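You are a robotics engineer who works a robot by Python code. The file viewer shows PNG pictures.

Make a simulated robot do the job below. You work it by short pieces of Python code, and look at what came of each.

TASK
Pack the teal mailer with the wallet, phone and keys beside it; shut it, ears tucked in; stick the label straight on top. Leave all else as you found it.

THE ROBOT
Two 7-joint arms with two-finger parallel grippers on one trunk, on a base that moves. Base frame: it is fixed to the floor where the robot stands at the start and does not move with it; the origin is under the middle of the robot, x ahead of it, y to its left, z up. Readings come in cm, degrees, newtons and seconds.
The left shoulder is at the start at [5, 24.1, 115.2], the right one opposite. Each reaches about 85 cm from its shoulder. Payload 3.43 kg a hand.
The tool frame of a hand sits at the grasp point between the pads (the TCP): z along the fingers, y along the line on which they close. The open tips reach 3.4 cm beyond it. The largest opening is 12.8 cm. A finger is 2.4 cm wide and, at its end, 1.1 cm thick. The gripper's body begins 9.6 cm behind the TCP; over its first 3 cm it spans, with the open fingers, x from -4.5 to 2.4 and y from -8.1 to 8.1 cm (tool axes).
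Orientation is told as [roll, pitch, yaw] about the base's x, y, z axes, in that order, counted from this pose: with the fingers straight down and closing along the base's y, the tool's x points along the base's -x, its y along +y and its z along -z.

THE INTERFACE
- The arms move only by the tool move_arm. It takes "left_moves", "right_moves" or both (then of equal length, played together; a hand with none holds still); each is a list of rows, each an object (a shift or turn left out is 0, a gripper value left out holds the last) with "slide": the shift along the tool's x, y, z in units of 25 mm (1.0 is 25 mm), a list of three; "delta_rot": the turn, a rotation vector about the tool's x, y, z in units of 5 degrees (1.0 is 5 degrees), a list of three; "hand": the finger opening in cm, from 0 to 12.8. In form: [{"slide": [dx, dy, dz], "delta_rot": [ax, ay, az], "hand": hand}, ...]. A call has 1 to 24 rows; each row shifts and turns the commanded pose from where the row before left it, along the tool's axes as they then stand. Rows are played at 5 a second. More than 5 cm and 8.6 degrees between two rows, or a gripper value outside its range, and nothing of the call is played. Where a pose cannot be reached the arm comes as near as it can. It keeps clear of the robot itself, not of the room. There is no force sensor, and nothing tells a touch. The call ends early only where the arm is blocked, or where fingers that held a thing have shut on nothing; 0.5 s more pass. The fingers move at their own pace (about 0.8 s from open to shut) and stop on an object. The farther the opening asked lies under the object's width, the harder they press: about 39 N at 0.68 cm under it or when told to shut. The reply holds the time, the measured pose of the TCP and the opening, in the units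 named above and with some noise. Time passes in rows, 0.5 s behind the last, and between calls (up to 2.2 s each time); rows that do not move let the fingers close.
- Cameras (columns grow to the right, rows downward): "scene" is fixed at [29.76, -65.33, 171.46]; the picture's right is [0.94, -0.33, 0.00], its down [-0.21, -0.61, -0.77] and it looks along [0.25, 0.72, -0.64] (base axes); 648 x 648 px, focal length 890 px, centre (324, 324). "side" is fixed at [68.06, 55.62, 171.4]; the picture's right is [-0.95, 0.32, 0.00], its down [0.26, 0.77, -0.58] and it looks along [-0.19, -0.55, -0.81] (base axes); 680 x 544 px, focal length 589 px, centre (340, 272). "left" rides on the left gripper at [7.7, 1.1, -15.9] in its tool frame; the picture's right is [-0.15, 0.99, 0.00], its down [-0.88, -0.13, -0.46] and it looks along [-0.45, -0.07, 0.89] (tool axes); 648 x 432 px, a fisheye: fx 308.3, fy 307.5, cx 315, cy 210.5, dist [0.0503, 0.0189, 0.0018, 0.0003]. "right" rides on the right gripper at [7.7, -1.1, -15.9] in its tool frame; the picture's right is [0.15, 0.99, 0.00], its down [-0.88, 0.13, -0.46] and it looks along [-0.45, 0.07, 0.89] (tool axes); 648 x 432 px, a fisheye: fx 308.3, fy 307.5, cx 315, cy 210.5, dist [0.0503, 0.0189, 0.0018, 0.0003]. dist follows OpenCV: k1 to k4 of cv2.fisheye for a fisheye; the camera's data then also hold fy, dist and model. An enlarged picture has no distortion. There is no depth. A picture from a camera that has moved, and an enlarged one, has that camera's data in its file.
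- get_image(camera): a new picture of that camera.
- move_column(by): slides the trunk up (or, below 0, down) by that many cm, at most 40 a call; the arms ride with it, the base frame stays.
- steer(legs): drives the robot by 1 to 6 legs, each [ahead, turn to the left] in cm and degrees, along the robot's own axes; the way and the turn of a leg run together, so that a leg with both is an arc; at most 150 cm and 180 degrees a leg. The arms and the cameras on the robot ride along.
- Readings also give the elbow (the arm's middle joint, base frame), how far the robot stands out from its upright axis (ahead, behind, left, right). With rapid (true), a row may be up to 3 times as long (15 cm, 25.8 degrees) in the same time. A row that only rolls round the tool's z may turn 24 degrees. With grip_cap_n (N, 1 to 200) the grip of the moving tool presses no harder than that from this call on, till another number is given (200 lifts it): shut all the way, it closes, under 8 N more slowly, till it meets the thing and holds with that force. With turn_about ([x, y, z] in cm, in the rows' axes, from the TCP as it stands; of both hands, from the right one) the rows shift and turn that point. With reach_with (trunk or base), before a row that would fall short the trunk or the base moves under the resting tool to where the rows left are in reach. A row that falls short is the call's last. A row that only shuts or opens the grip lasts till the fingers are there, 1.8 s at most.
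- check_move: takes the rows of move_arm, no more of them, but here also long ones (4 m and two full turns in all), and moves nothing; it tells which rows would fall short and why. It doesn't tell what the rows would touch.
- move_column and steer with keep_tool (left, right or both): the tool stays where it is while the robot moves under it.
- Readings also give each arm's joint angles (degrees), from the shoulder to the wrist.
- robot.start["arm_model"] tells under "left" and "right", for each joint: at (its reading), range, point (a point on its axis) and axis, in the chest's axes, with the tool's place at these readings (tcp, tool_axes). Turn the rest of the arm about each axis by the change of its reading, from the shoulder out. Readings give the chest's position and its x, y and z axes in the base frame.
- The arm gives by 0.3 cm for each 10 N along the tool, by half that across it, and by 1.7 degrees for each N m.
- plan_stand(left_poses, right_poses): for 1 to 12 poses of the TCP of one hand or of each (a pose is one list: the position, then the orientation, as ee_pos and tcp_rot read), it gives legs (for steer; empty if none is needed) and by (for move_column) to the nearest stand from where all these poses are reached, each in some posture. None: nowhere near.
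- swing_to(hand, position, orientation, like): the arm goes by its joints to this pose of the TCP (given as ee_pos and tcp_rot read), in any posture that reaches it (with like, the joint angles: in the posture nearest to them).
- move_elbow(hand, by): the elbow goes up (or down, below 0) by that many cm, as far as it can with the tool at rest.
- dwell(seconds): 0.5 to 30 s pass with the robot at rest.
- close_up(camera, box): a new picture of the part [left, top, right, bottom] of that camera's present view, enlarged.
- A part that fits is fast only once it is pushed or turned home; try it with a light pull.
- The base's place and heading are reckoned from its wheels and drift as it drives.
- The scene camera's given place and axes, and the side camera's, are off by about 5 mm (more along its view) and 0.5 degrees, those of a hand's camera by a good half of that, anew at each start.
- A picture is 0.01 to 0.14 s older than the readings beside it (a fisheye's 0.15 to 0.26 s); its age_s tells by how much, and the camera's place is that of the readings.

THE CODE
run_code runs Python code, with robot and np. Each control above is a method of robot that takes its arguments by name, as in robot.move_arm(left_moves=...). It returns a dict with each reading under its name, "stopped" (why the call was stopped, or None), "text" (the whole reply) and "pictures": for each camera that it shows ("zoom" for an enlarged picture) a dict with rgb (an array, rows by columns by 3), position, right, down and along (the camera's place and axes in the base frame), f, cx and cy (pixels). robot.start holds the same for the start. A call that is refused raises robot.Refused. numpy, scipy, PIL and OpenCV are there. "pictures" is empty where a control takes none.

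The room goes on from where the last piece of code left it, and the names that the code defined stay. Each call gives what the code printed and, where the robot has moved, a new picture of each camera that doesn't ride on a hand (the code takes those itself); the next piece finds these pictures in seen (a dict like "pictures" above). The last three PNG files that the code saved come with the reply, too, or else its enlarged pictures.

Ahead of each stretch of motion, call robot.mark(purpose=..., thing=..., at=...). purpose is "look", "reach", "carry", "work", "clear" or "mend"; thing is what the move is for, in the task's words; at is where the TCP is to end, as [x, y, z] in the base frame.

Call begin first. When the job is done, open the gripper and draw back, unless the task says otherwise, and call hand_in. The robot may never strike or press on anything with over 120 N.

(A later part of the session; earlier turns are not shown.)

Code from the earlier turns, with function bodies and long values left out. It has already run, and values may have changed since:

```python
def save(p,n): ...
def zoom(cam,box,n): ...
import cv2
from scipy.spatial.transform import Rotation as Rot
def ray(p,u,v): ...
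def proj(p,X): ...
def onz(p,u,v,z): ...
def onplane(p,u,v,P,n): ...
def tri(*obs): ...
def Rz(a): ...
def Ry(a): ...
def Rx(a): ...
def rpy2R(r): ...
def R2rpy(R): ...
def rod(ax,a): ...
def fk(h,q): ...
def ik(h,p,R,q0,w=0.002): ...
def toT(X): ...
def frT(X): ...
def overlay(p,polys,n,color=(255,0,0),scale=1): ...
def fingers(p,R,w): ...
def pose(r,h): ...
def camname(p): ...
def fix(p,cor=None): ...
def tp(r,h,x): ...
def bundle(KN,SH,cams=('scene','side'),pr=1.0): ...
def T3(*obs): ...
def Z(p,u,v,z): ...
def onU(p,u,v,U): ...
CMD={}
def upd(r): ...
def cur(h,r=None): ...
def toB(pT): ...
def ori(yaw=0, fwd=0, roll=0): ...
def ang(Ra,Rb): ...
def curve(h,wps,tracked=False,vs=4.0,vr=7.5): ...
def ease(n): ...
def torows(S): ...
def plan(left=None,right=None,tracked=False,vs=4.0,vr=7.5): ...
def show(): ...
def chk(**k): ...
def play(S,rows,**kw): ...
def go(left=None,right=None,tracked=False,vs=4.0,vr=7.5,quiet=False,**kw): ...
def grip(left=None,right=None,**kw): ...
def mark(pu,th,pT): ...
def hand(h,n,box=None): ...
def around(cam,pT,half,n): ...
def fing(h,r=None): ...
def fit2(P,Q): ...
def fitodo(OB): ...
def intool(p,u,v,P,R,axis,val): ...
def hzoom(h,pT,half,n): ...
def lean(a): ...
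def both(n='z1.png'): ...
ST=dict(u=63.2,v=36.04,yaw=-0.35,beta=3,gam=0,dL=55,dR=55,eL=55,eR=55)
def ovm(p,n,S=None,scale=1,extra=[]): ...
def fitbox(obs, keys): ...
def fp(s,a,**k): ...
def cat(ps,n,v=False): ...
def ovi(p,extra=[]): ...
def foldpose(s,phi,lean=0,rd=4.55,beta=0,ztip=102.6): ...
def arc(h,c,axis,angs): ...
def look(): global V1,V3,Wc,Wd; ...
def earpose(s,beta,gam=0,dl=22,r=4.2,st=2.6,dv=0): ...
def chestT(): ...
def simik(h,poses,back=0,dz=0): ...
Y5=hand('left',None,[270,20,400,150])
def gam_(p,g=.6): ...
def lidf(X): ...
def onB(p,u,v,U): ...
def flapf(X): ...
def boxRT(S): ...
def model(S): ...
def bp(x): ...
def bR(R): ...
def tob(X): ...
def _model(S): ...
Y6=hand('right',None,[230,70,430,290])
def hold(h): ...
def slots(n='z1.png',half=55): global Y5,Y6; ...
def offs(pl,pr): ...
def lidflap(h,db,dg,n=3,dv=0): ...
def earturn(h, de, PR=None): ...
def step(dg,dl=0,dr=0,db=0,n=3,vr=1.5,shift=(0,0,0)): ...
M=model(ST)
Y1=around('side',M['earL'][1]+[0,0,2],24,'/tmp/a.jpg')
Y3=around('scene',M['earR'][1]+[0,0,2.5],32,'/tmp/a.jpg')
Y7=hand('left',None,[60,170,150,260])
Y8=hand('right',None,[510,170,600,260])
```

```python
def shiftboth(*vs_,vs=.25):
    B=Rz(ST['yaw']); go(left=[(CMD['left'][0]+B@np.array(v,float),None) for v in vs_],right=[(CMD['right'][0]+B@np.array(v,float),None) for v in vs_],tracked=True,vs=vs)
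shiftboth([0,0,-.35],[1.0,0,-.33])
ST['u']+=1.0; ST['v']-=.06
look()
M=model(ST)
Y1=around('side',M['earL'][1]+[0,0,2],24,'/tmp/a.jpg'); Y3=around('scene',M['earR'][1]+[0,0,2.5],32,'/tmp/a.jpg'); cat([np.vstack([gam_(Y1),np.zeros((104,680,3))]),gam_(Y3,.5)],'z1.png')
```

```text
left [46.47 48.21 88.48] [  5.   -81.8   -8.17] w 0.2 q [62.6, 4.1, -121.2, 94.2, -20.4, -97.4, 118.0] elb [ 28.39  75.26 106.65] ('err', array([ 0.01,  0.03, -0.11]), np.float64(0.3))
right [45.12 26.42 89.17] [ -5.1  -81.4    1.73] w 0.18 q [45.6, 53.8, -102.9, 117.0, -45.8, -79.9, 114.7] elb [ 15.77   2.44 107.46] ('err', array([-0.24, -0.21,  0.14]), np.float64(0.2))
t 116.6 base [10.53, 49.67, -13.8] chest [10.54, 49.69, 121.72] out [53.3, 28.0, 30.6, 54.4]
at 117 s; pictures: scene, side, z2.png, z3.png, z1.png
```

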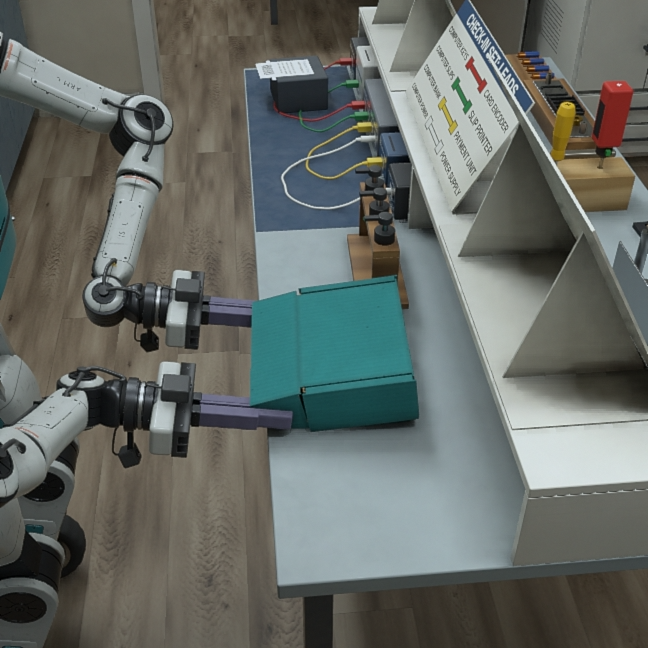

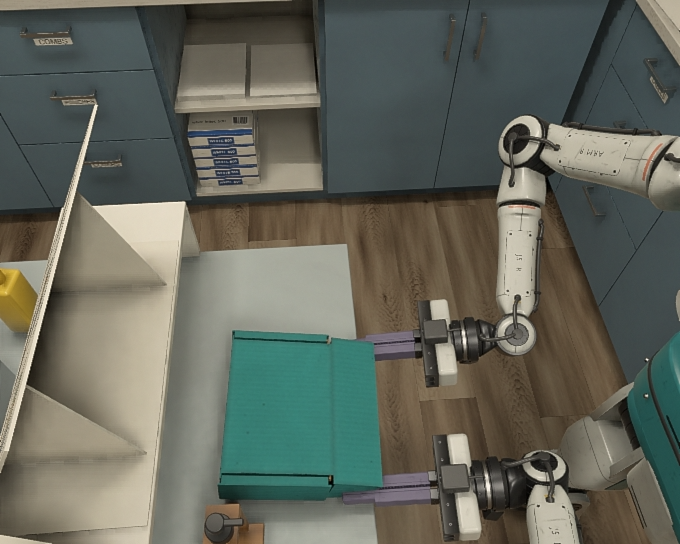

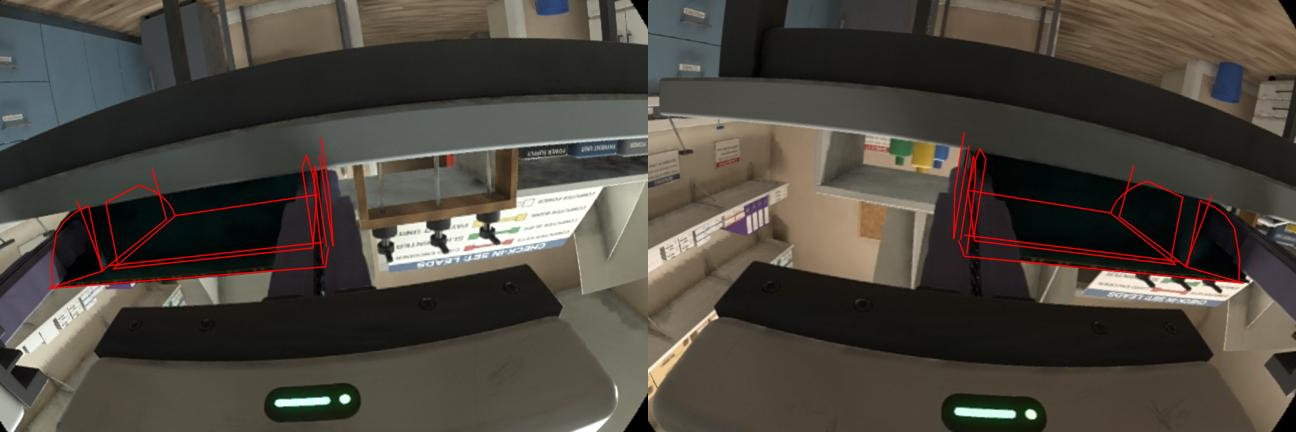

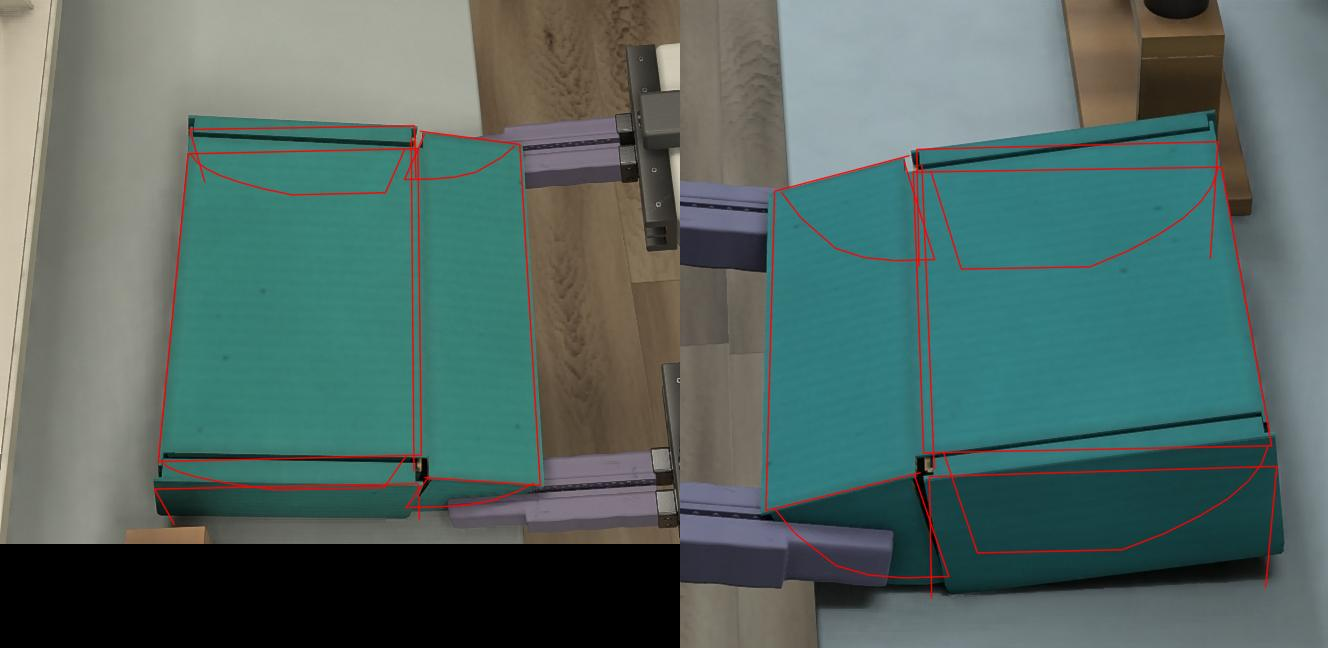

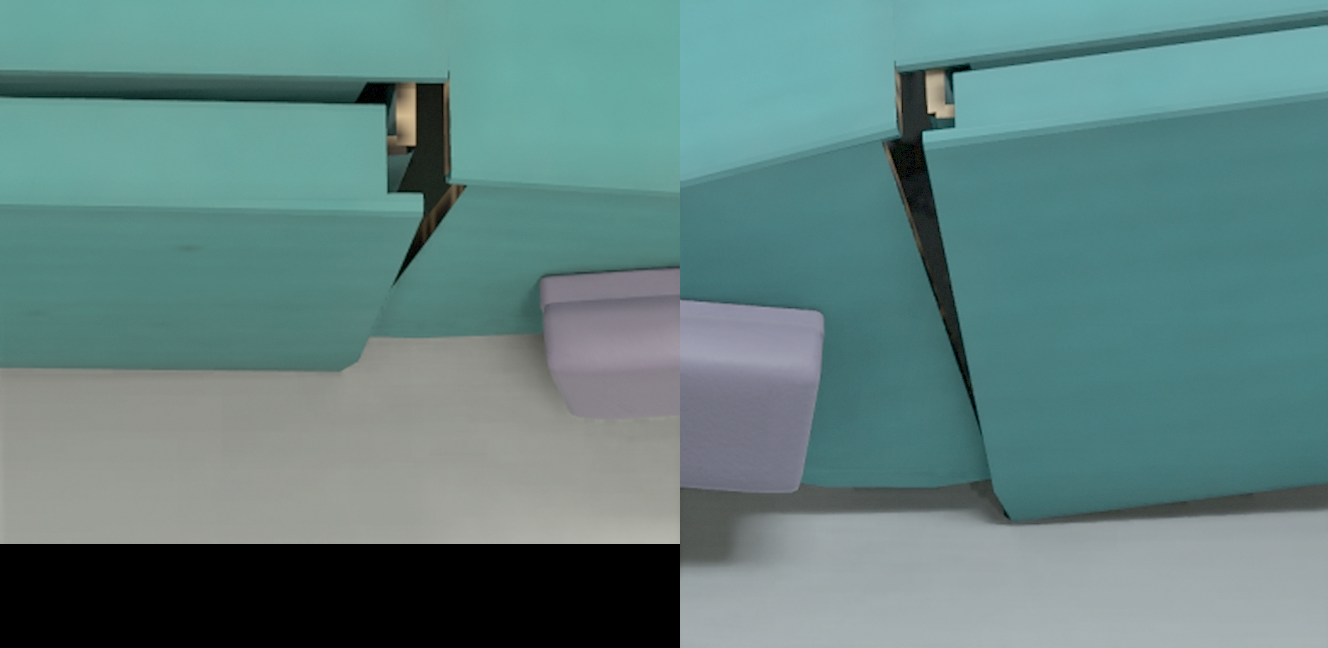

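```python
slots('z3.png',18)
def crop(p,c,h=60,k=5,g=.5):
    im=(255*(p['rgb']/255.)**g).astype(np.uint8); x,y=c; return cv2.resize(im[y-h:y+h,x-h:x+h],None,fx=k,fy=k,interpolation=cv2.INTER_CUBIC)
cat([crop(Y5,(355,365)),crop(Y6,(305,330))],'z1.png')
```

```text
at 117 s; pictures: z3.png, z1.png
```

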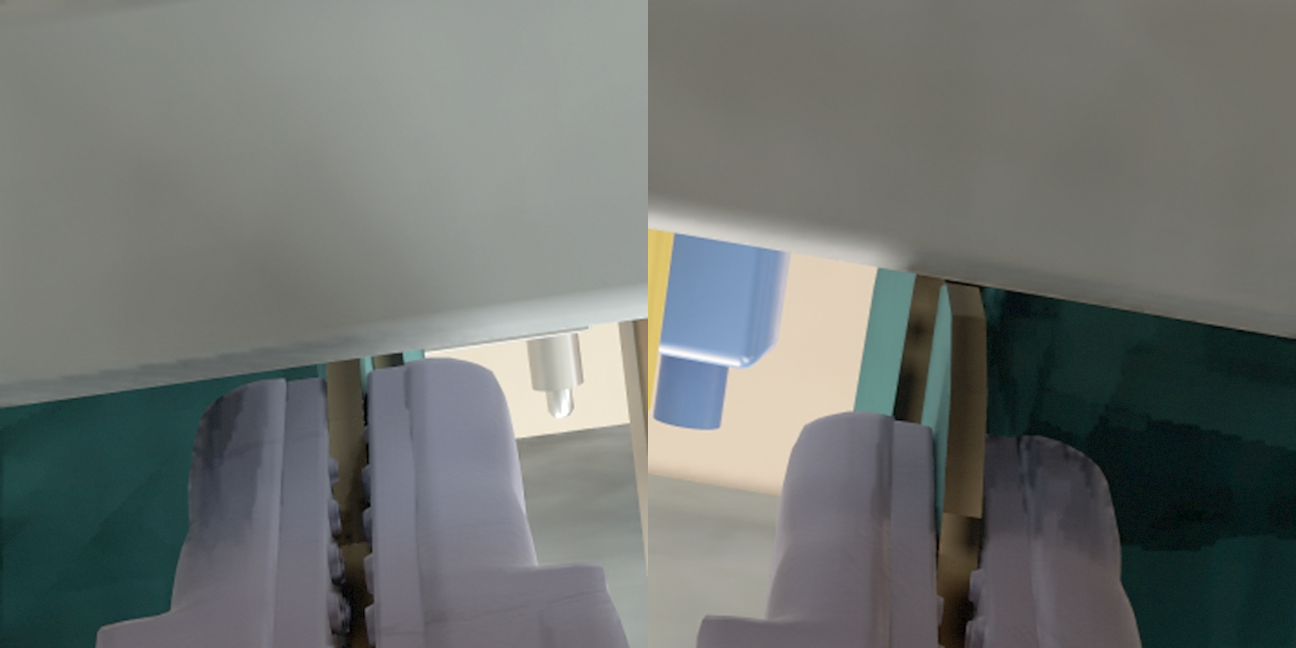

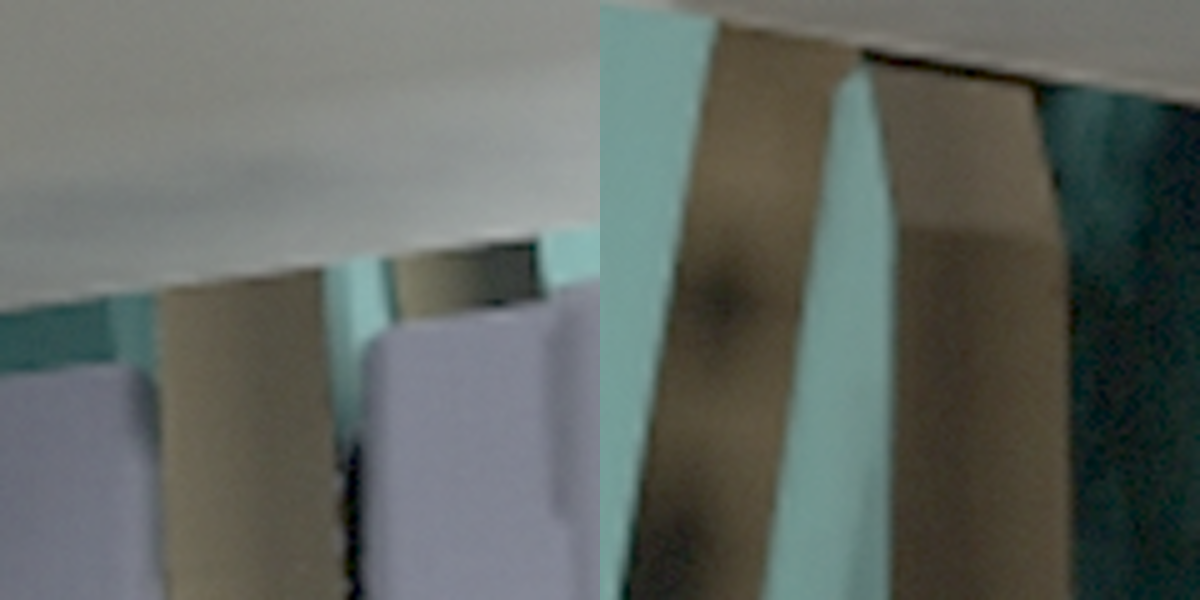

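```python
mark('mend',"mailer's ears into their slots",CMD['left'][0])
go(left=[earturn('left',-.8)],right=[earturn('right',.1)],tracked=True,vr=.5)
def tips():
    global Y1,Y3
    M=model(ST); Y1=around('side',bp([-14.3,10.7,89]),24,'/tmp/a.jpg'); Y3=around('scene',bp([-14.3,-10.7,89.5]),32,'/tmp/a.jpg'); cat([np.vstack([gam_(Y1),np.zeros((104,680,3))]),gam_(Y3,.5)],'z1.png')
tips(); slots('z3.png',18)
Y7=hand('left',None,[60,180,150,270]); Y8=hand('right',None,[510,180,600,270]); cat([gam_(Y7,.45),gam_(Y8,.45)],'z2.png')
```

```text
left [46.48 48.2  88.48] [  6.1  -81.8   -9.37] w 0.2 q [62.7, 4.2, -121.2, 94.3, -20.4, -97.4, 117.9] elb [ 28.42  75.22 106.31] ('err', array([ 0.02, -0.01, -0.12]), np.float64(1.0))
right [45.14 26.42 89.17] [ -5.   -81.4    1.53] w 0.18 q [45.6, 53.8, -102.9, 117.0, -45.8, -79.9, 114.7] elb [ 15.77   2.44 107.46] ('err', array([-0.22, -0.2 ,  0.14]), np.float64(0.3))
t 117.3 base [10.53, 49.67, -13.8] chest [10.55, 49.67, 121.72] out [53.3, 28.0, 30.6, 54.4]
at 117 s; pictures: scene, side, z1.png, z3.png, z2.png
```

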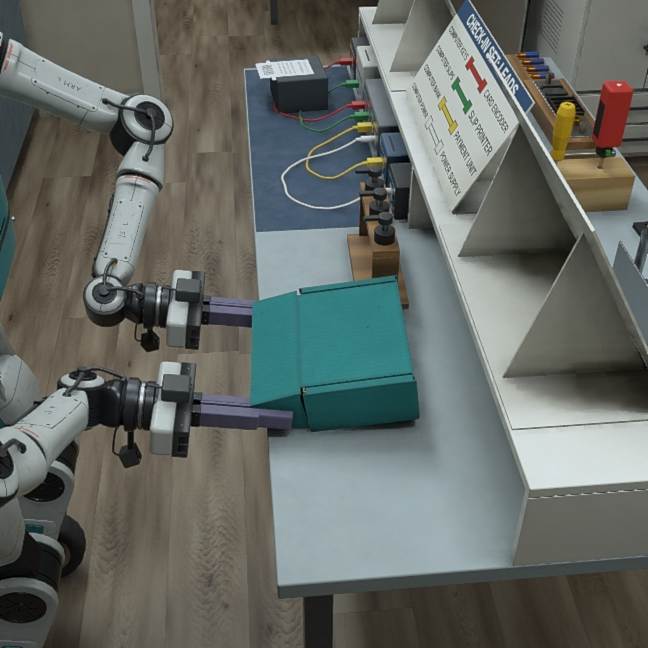

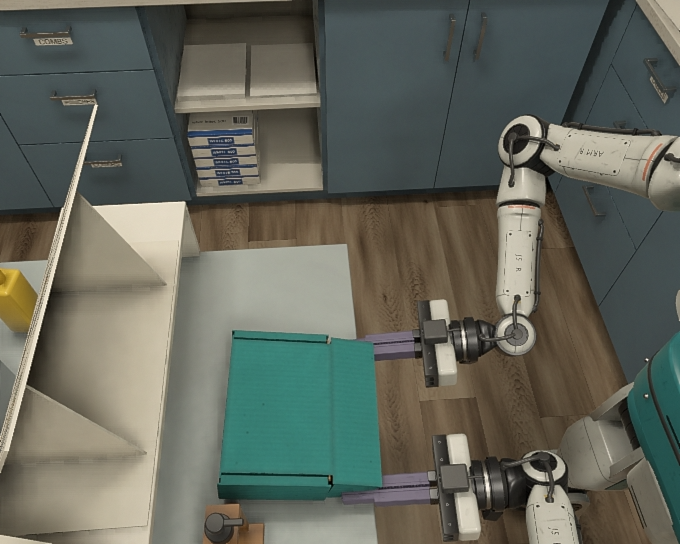

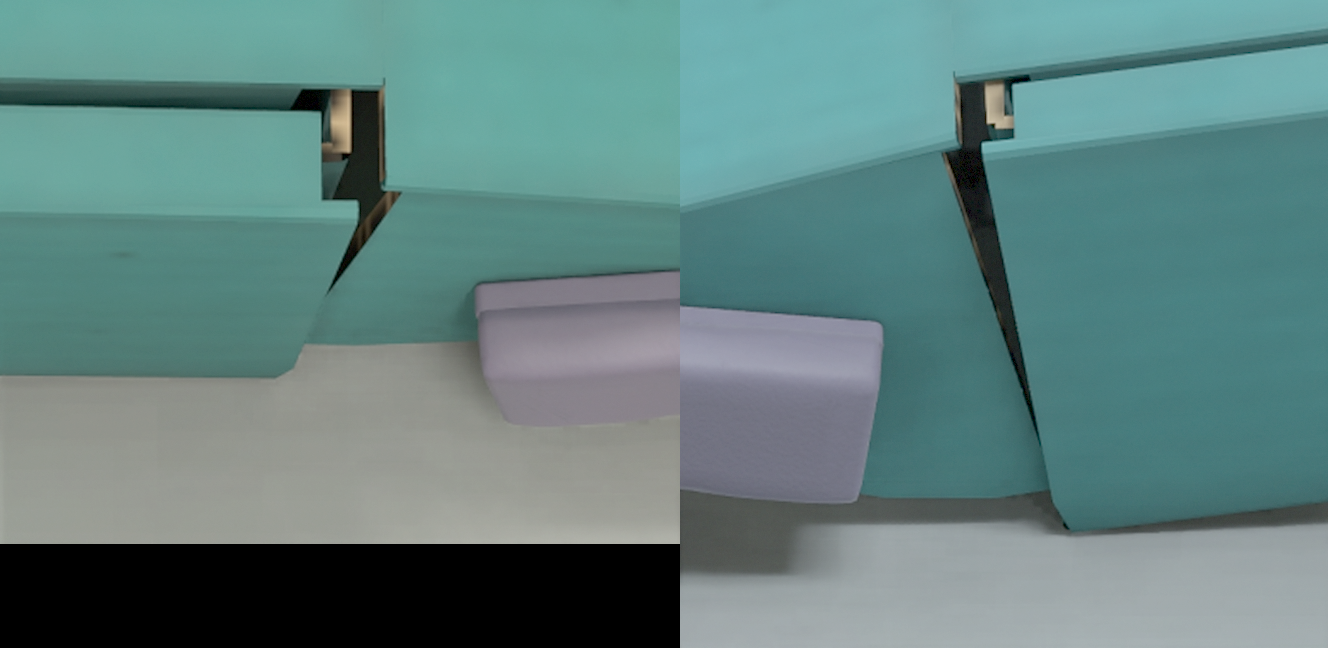

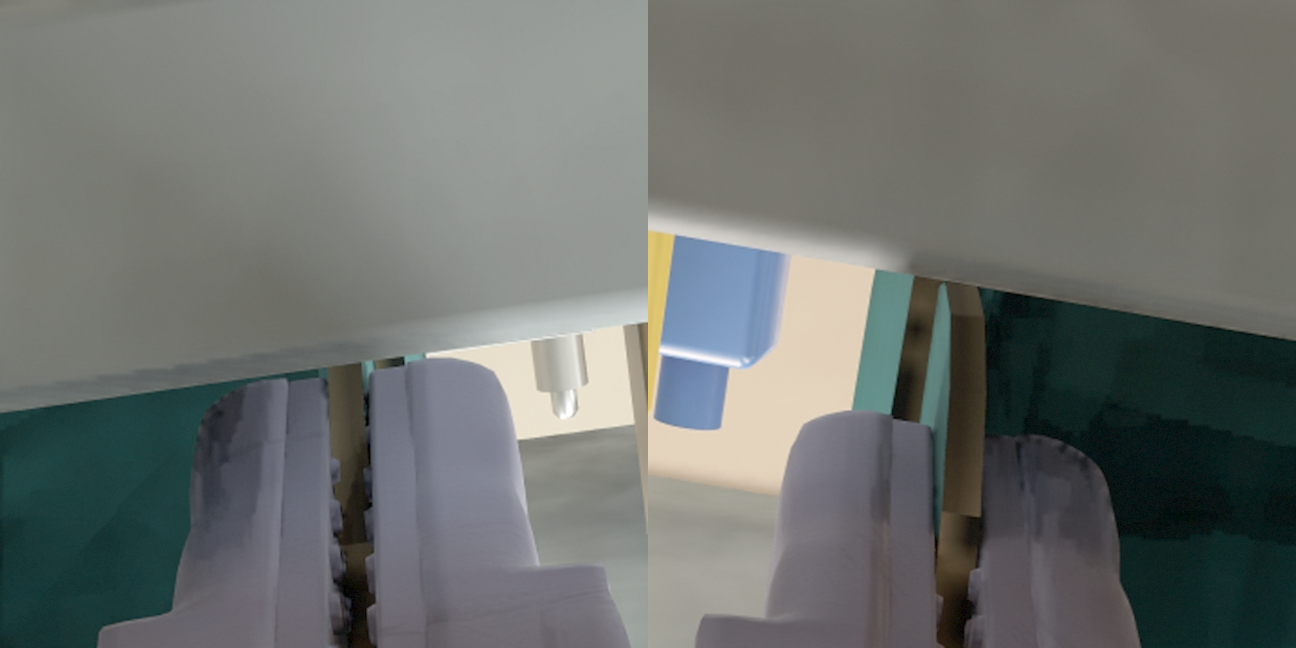

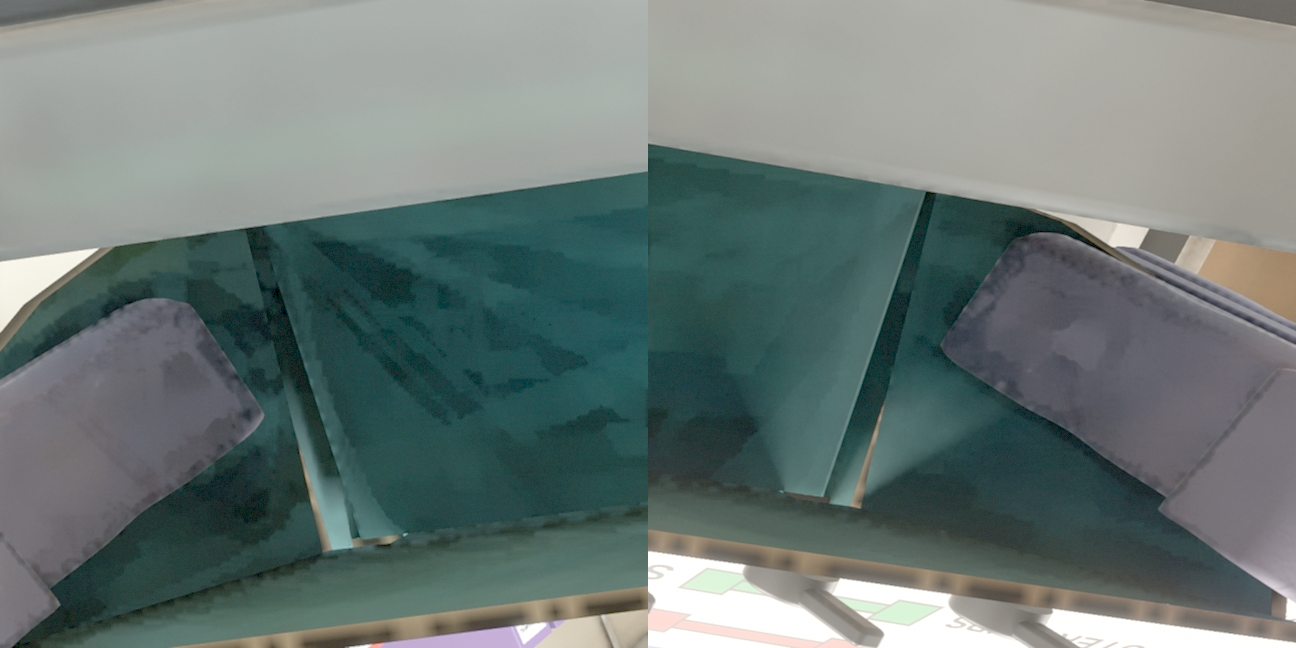

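```python
mark('work',"mailer's ears into their slots",CMD['left'][0]+[.9,0,-.3])
shiftboth([0,0,-.35],[.9,0,-.35])
ST['u']+=.9; ST['v']-=.05
look(); tips()
```

```text
left [47.14 48.12 88.4 ] [  7.6  -82.3  -10.87] w 0.2 q [62.5, 4.1, -120.9, 92.3, -21.0, -95.9, 118.0] elb [ 28.53  75.   106.52] ('err', array([-0.22, -0.05,  0.15]), np.float64(1.1))
right [45.96 26.5  89.14] [ -5.1  -82.1    1.73] w 0.18 q [45.7, 53.1, -102.2, 115.2, -45.9, -78.9, 115.4] elb [ 15.85   2.59 107.43] ('err', array([-0.3 , -0.08,  0.46]), np.float64(0.7))
t 119.0 base [10.53, 49.67, -13.8] chest [10.59, 49.7, 121.65] out [54.1, 28.0, 30.7, 54.2]
at 119 s; pictures: scene, side, z2.png, z3.png, z1.png
```

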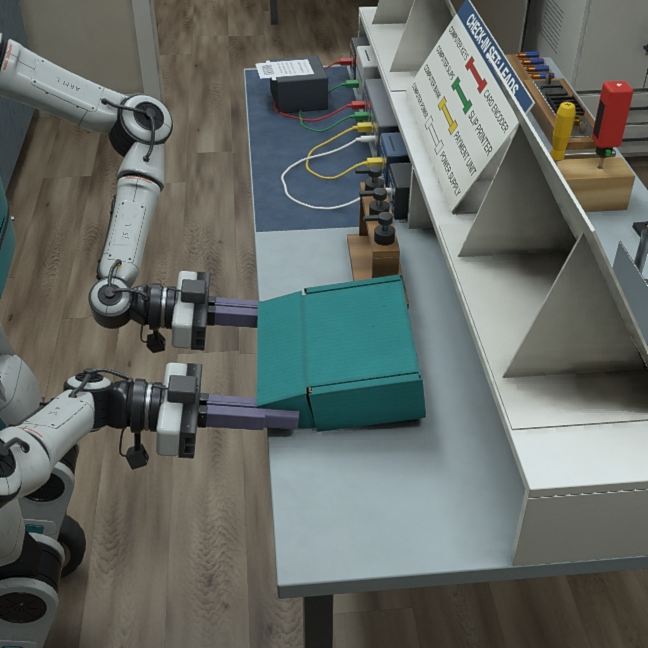

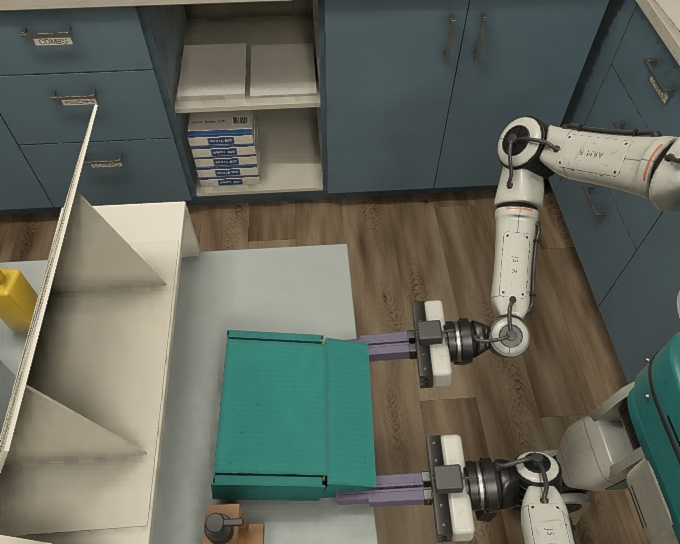

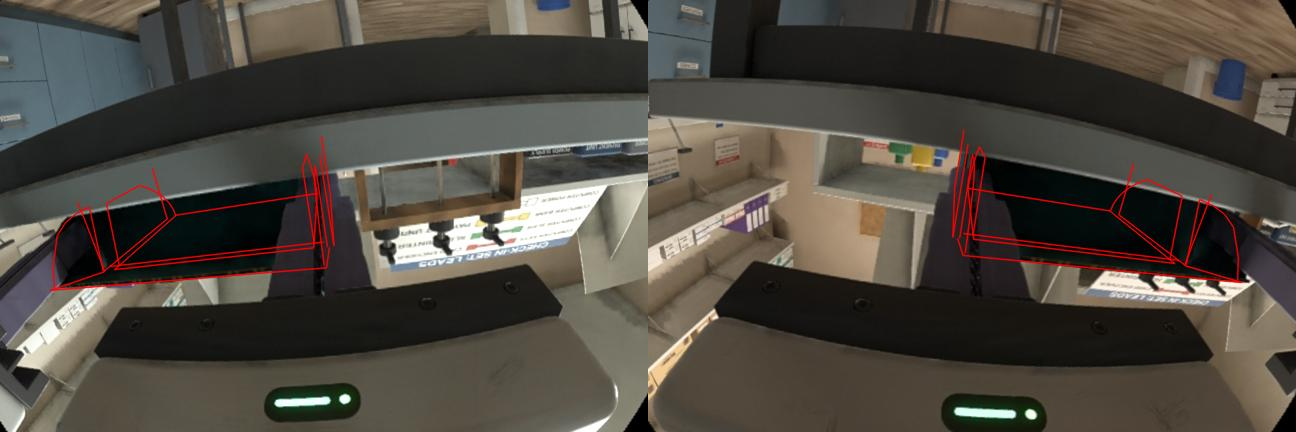

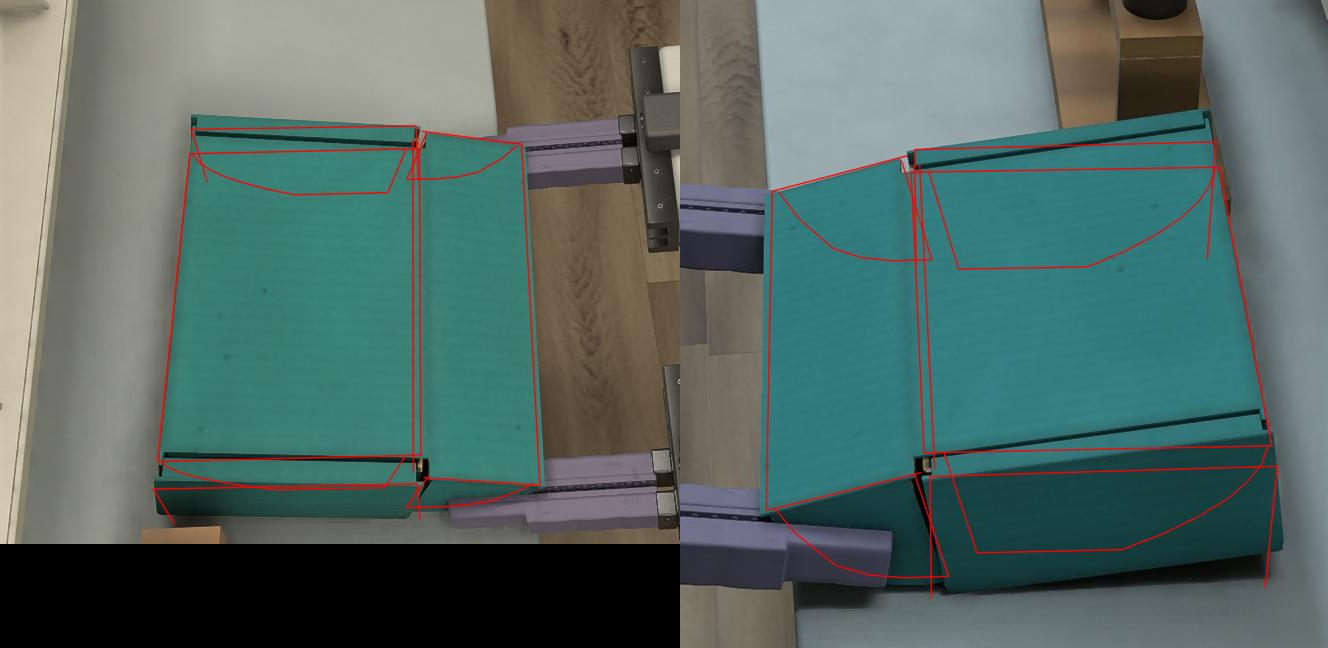

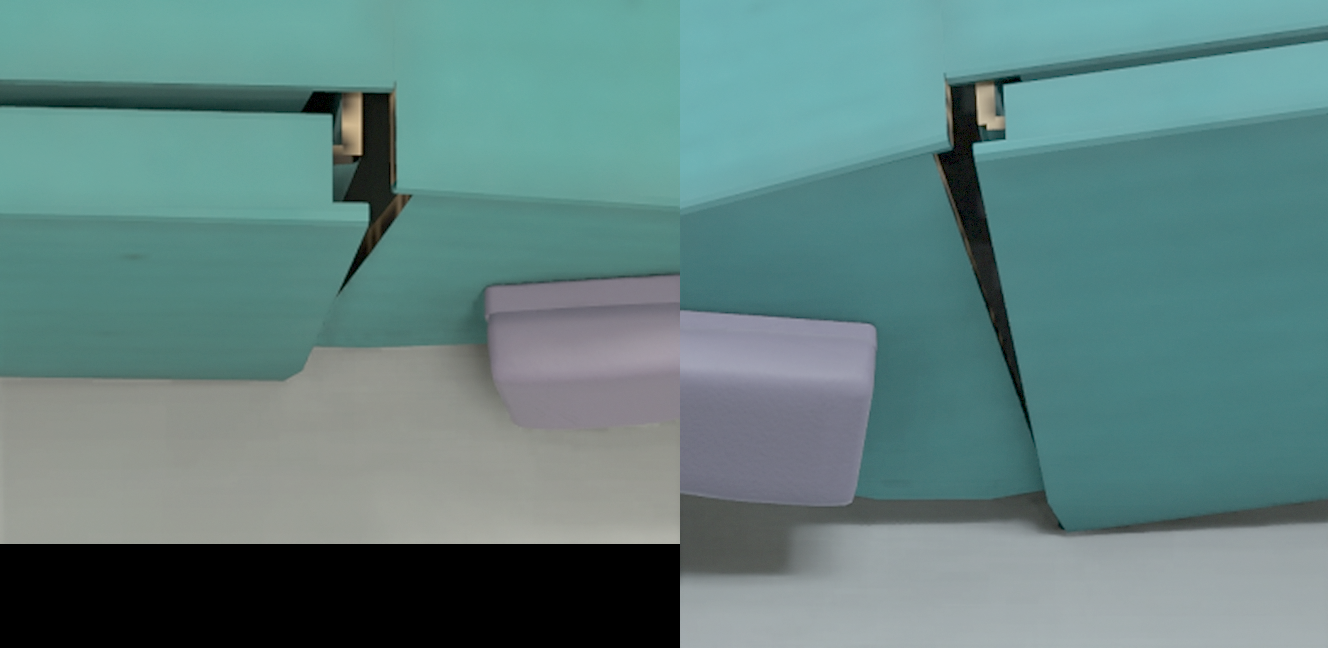

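```python
def rerr(h): return np.degrees(Rot.from_matrix(Rz(ST['yaw']).T@cur(h)[1]@CMD[h][1].T@Rz(ST['yaw'])).as_rotvec())
print(rerr('left'),rerr('right'),ST)
B=Rz(ST['yaw']); W={}
for h in('left','right'):
    c=CMD[h]; CMD[h]=(c[0]+[0,0,.68],c[1]); L_=lidflap(h,0,-8.3,4); CMD[h]=c
    W[h]=[(c[0]+[0,0,.45],None)]+[(p+[0,0,-.2]+B@[-2.4*(i+1)/4,0,0],R) for i,(p,R) in enumerate(L_)]
mark('mend',"mailer's ears into their slots",W['left'][-1][0])
go(left=W['left'],right=W['right'],tracked=True,vs=.7,vr=2)
ST['gam']-=8.3+.8; ST['beta']+=.8; ST['u']-=2.45; ST['v']+=.12
print(rerr('left'),rerr('right'))
look(); slots(half=30)
```

```text
[-0.71 -0.56 -0.57] [-0.22 -0.67  0.12] {'u': 66.14000000000001, 'v': 36.22, 'yaw': -3.29, 'beta': 89.3, 'gam': 17.2, 'dL': 90, 'dR': 90, 'eL': 90, 'eR': 90, 'pitch': 0, 'roll': 0, 'dz': 0}
left [44.35 48.37 89.33] [  6.3  -73.6   -9.07] w 0.2 q [64.3, 6.2, -117.2, 102.7, -12.6, -98.8, 112.5] elb [ 29.13  76.31 107.6 ] ('err', array([-0.07,  0.04, -0.14]), np.float64(0.2))
right [43.25 26.6  89.96] [ -1.   -73.4   -2.07] w 0.18 q [46.8, 57.8, -100.9, 125.8, -35.9, -78.4, 108.5] elb [ 14.74   1.01 108.84] ('err', array([-0.13, -0.14,  0.07]), np.float64(0.5))
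t 120.6 base [10.53, 49.67, -13.8] chest [10.73, 49.62, 121.71] out [51.3, 28.0, 31.9, 55.5]
[-0.01 -0.19  0.  ] [ 0.21 -0.24  0.34]
at 121 s; pictures: scene, side, z2.png, z3.png, z1.png
```

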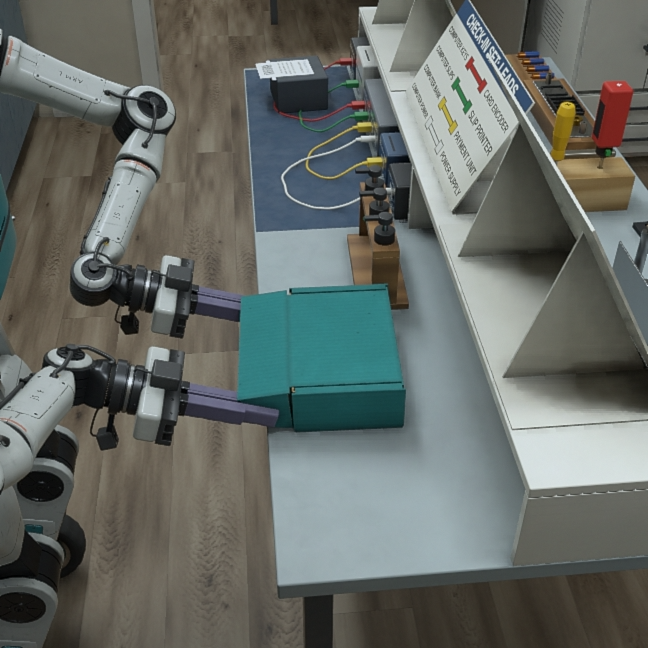

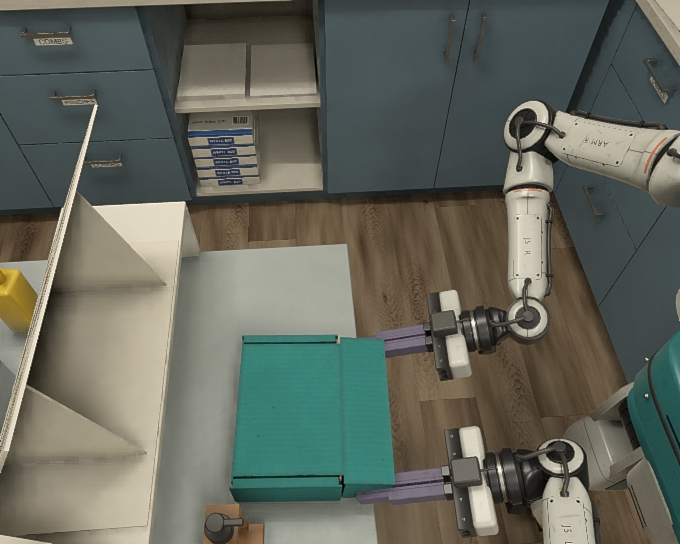

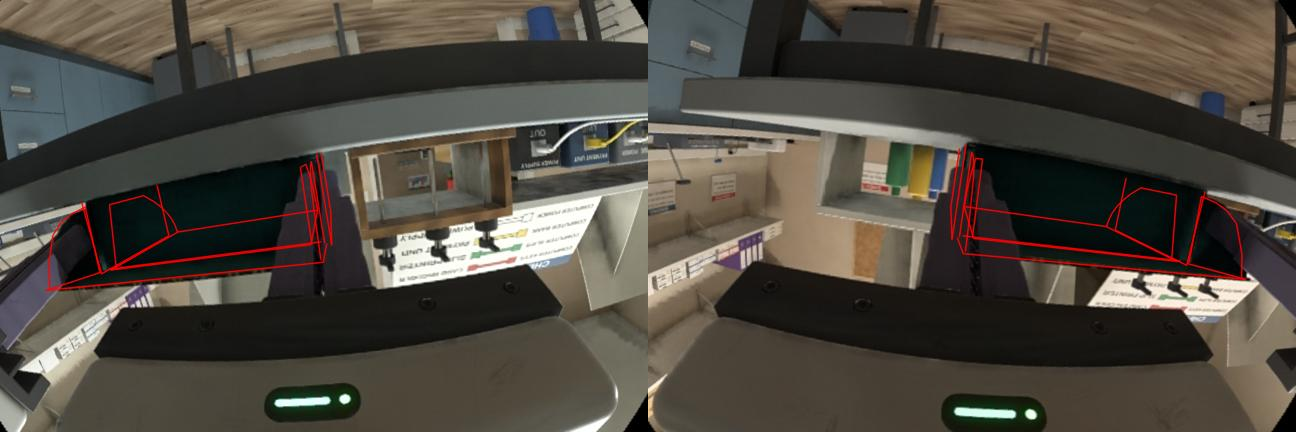

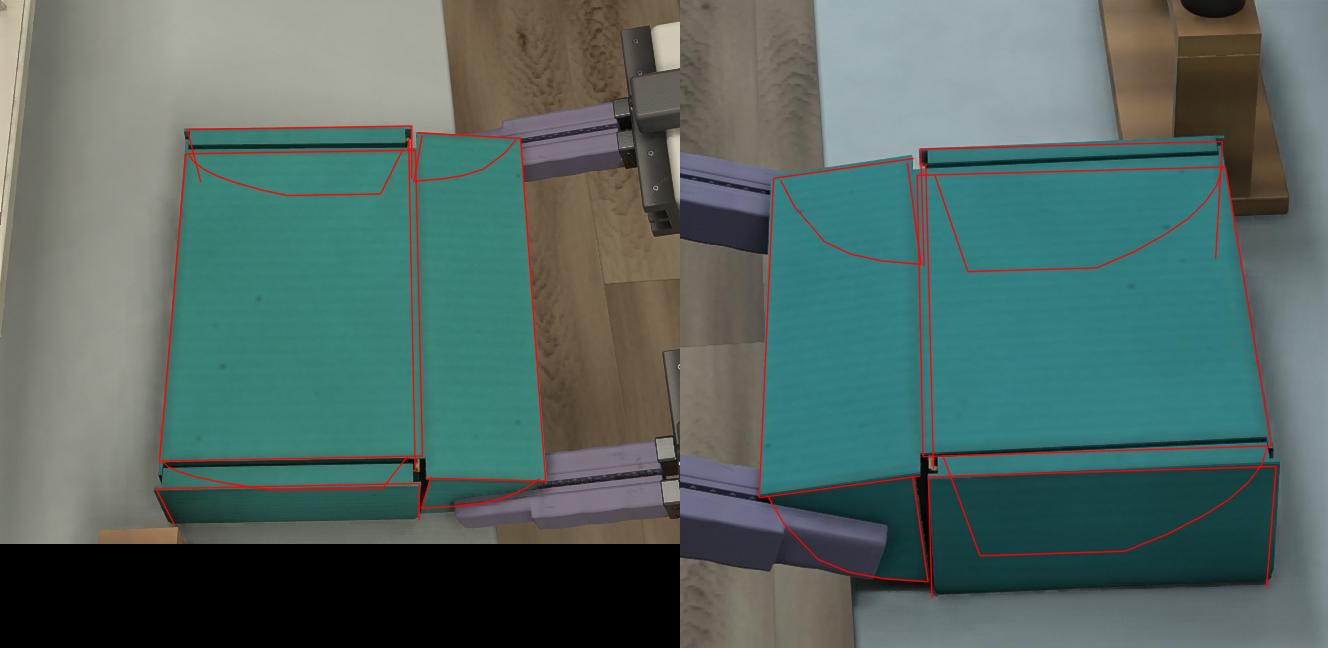

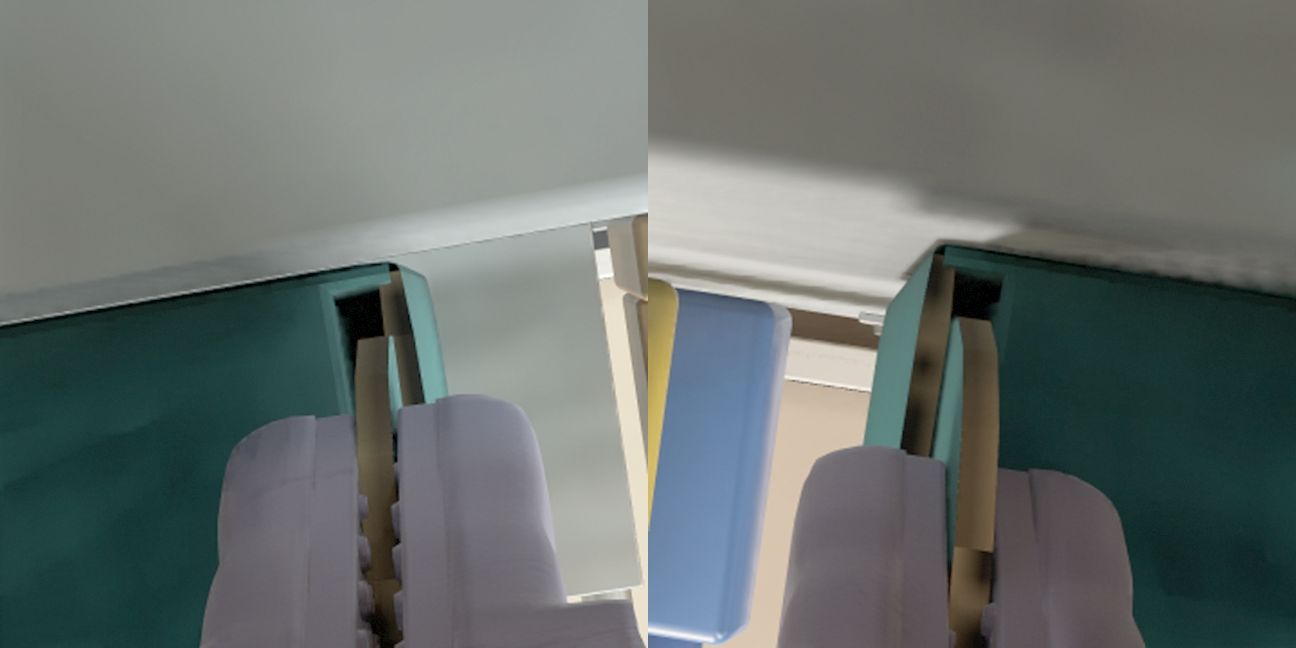

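```python
def mouths(n='z1.png'):
    global Y5,Y6
    A=[hand('left',None,[262,104,372,214]) for _ in range(3)]; Bq=[hand('right',None,[264,98,374,208]) for _ in range(3)]
    Y5=dict(A[0],rgb=np.mean([a['rgb'] for a in A],0)); Y6=dict(Bq[0],rgb=np.mean([a['rgb'] for a in Bq],0))
    cat([crop(Y5,(324,334),54,6,.55),crop(Y6,(324,334),54,6,.55)],n)
mouths()
def mouths2(n='z2.png'):
    A=[hand('left',None,[298,142,334,178]) for _ in range(3)]; Bq=[hand('right',None,[302,136,338,172]) for _ in range(3)]
    a=dict(rgb=np.mean([a['rgb'] for a in A],0)); b=dict(rgb=np.mean([a['rgb'] for a in Bq],0))
    cat([crop(a,(324,324),80,4,.55),crop(b,(324,324),80,4,.55)],n); print(A[0]['f'])
mouths2()
```

```text
2417.3
at 121 s; pictures: z1.png, z2.png
```

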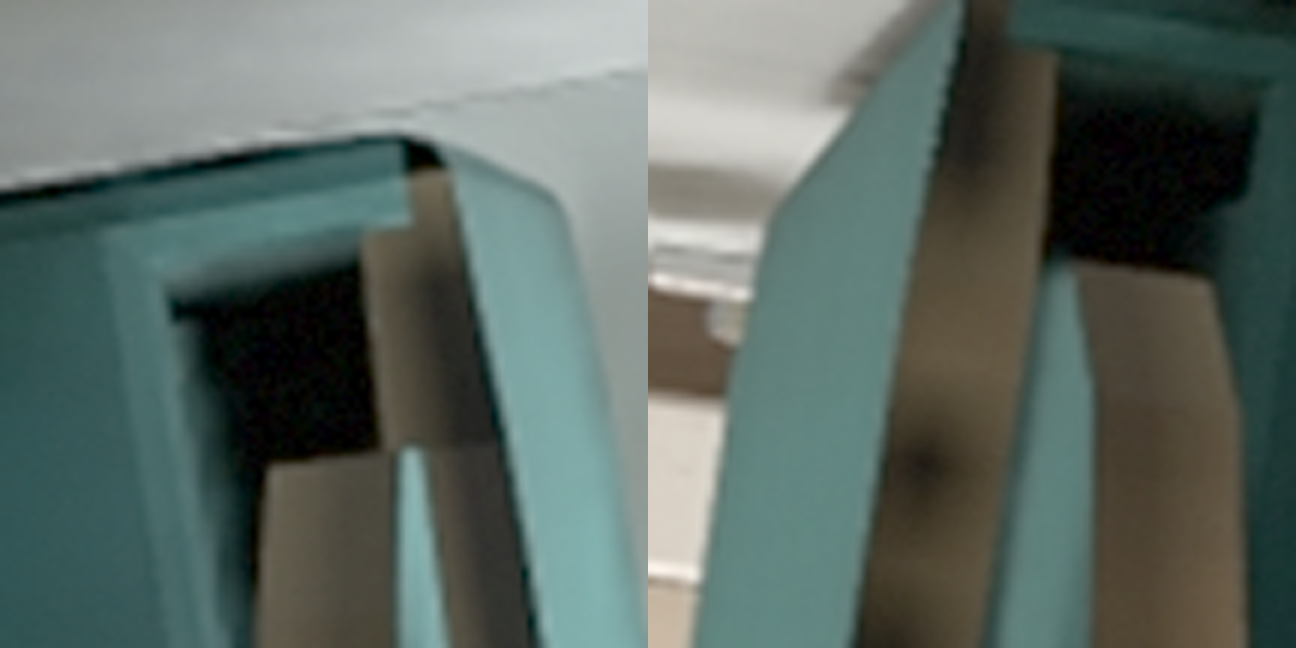

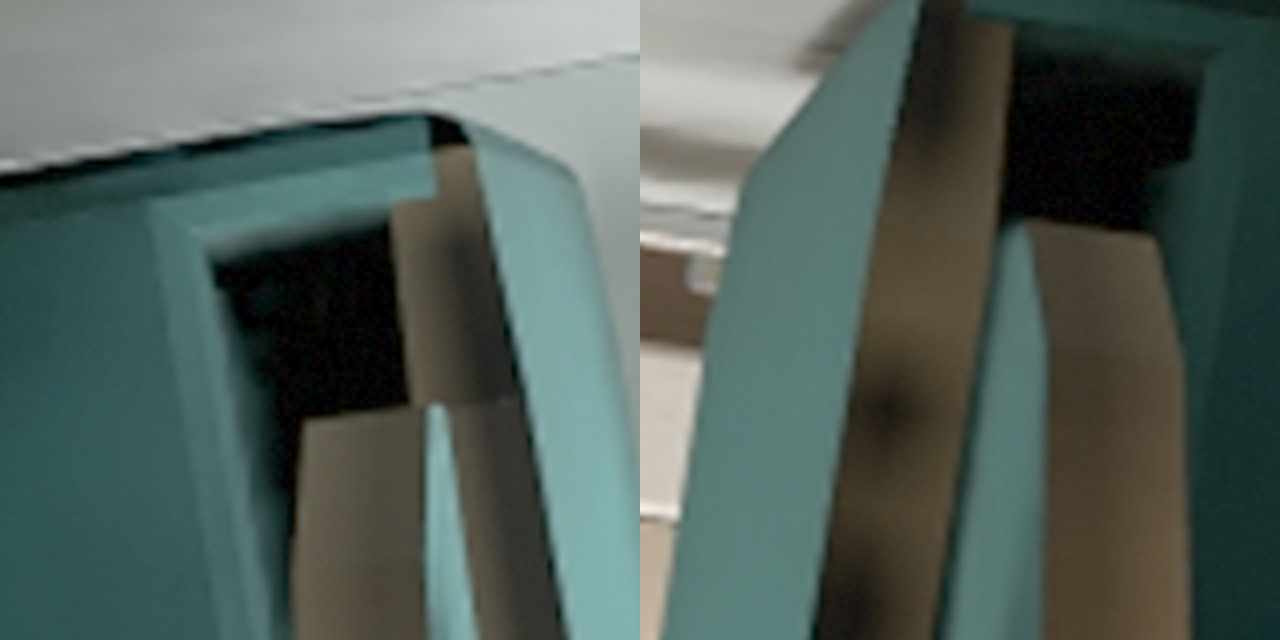

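```python
go(left=[earturn('left',1.4)],right=[earturn('right',.65)],tracked=True,vr=.5)
print(rerr('left'),rerr('right')); mouths2()
```

```text
left [44.24 48.37 89.39] [  0.3  -73.6   -3.67] w 0.2 q [64.1, 6.8, -117.0, 103.2, -13.3, -97.9, 113.6] elb [ 29.1   76.55 107.16] ('err', array([-0.18,  0.1 , -0.08]), np.float64(0.4))
right [43.24 26.62 89.97] [  0.7  -73.3   -3.67] w 0.18 q [46.7, 58.0, -100.8, 125.8, -36.0, -78.1, 109.0] elb [ 15.01   1.25 108.98] ('err', array([-0.15, -0.15,  0.08]), np.float64(0.3))
t 122.0 base [10.53, 49.67, -13.8] chest [10.72, 49.63, 121.72] out [51.3, 28.0, 32.2, 55.5]
[-0.31 -0.1  -0.15] [ 0.05 -0.14  0.27]
2417.3
at 122 s; pictures: scene, side, z2.png
```

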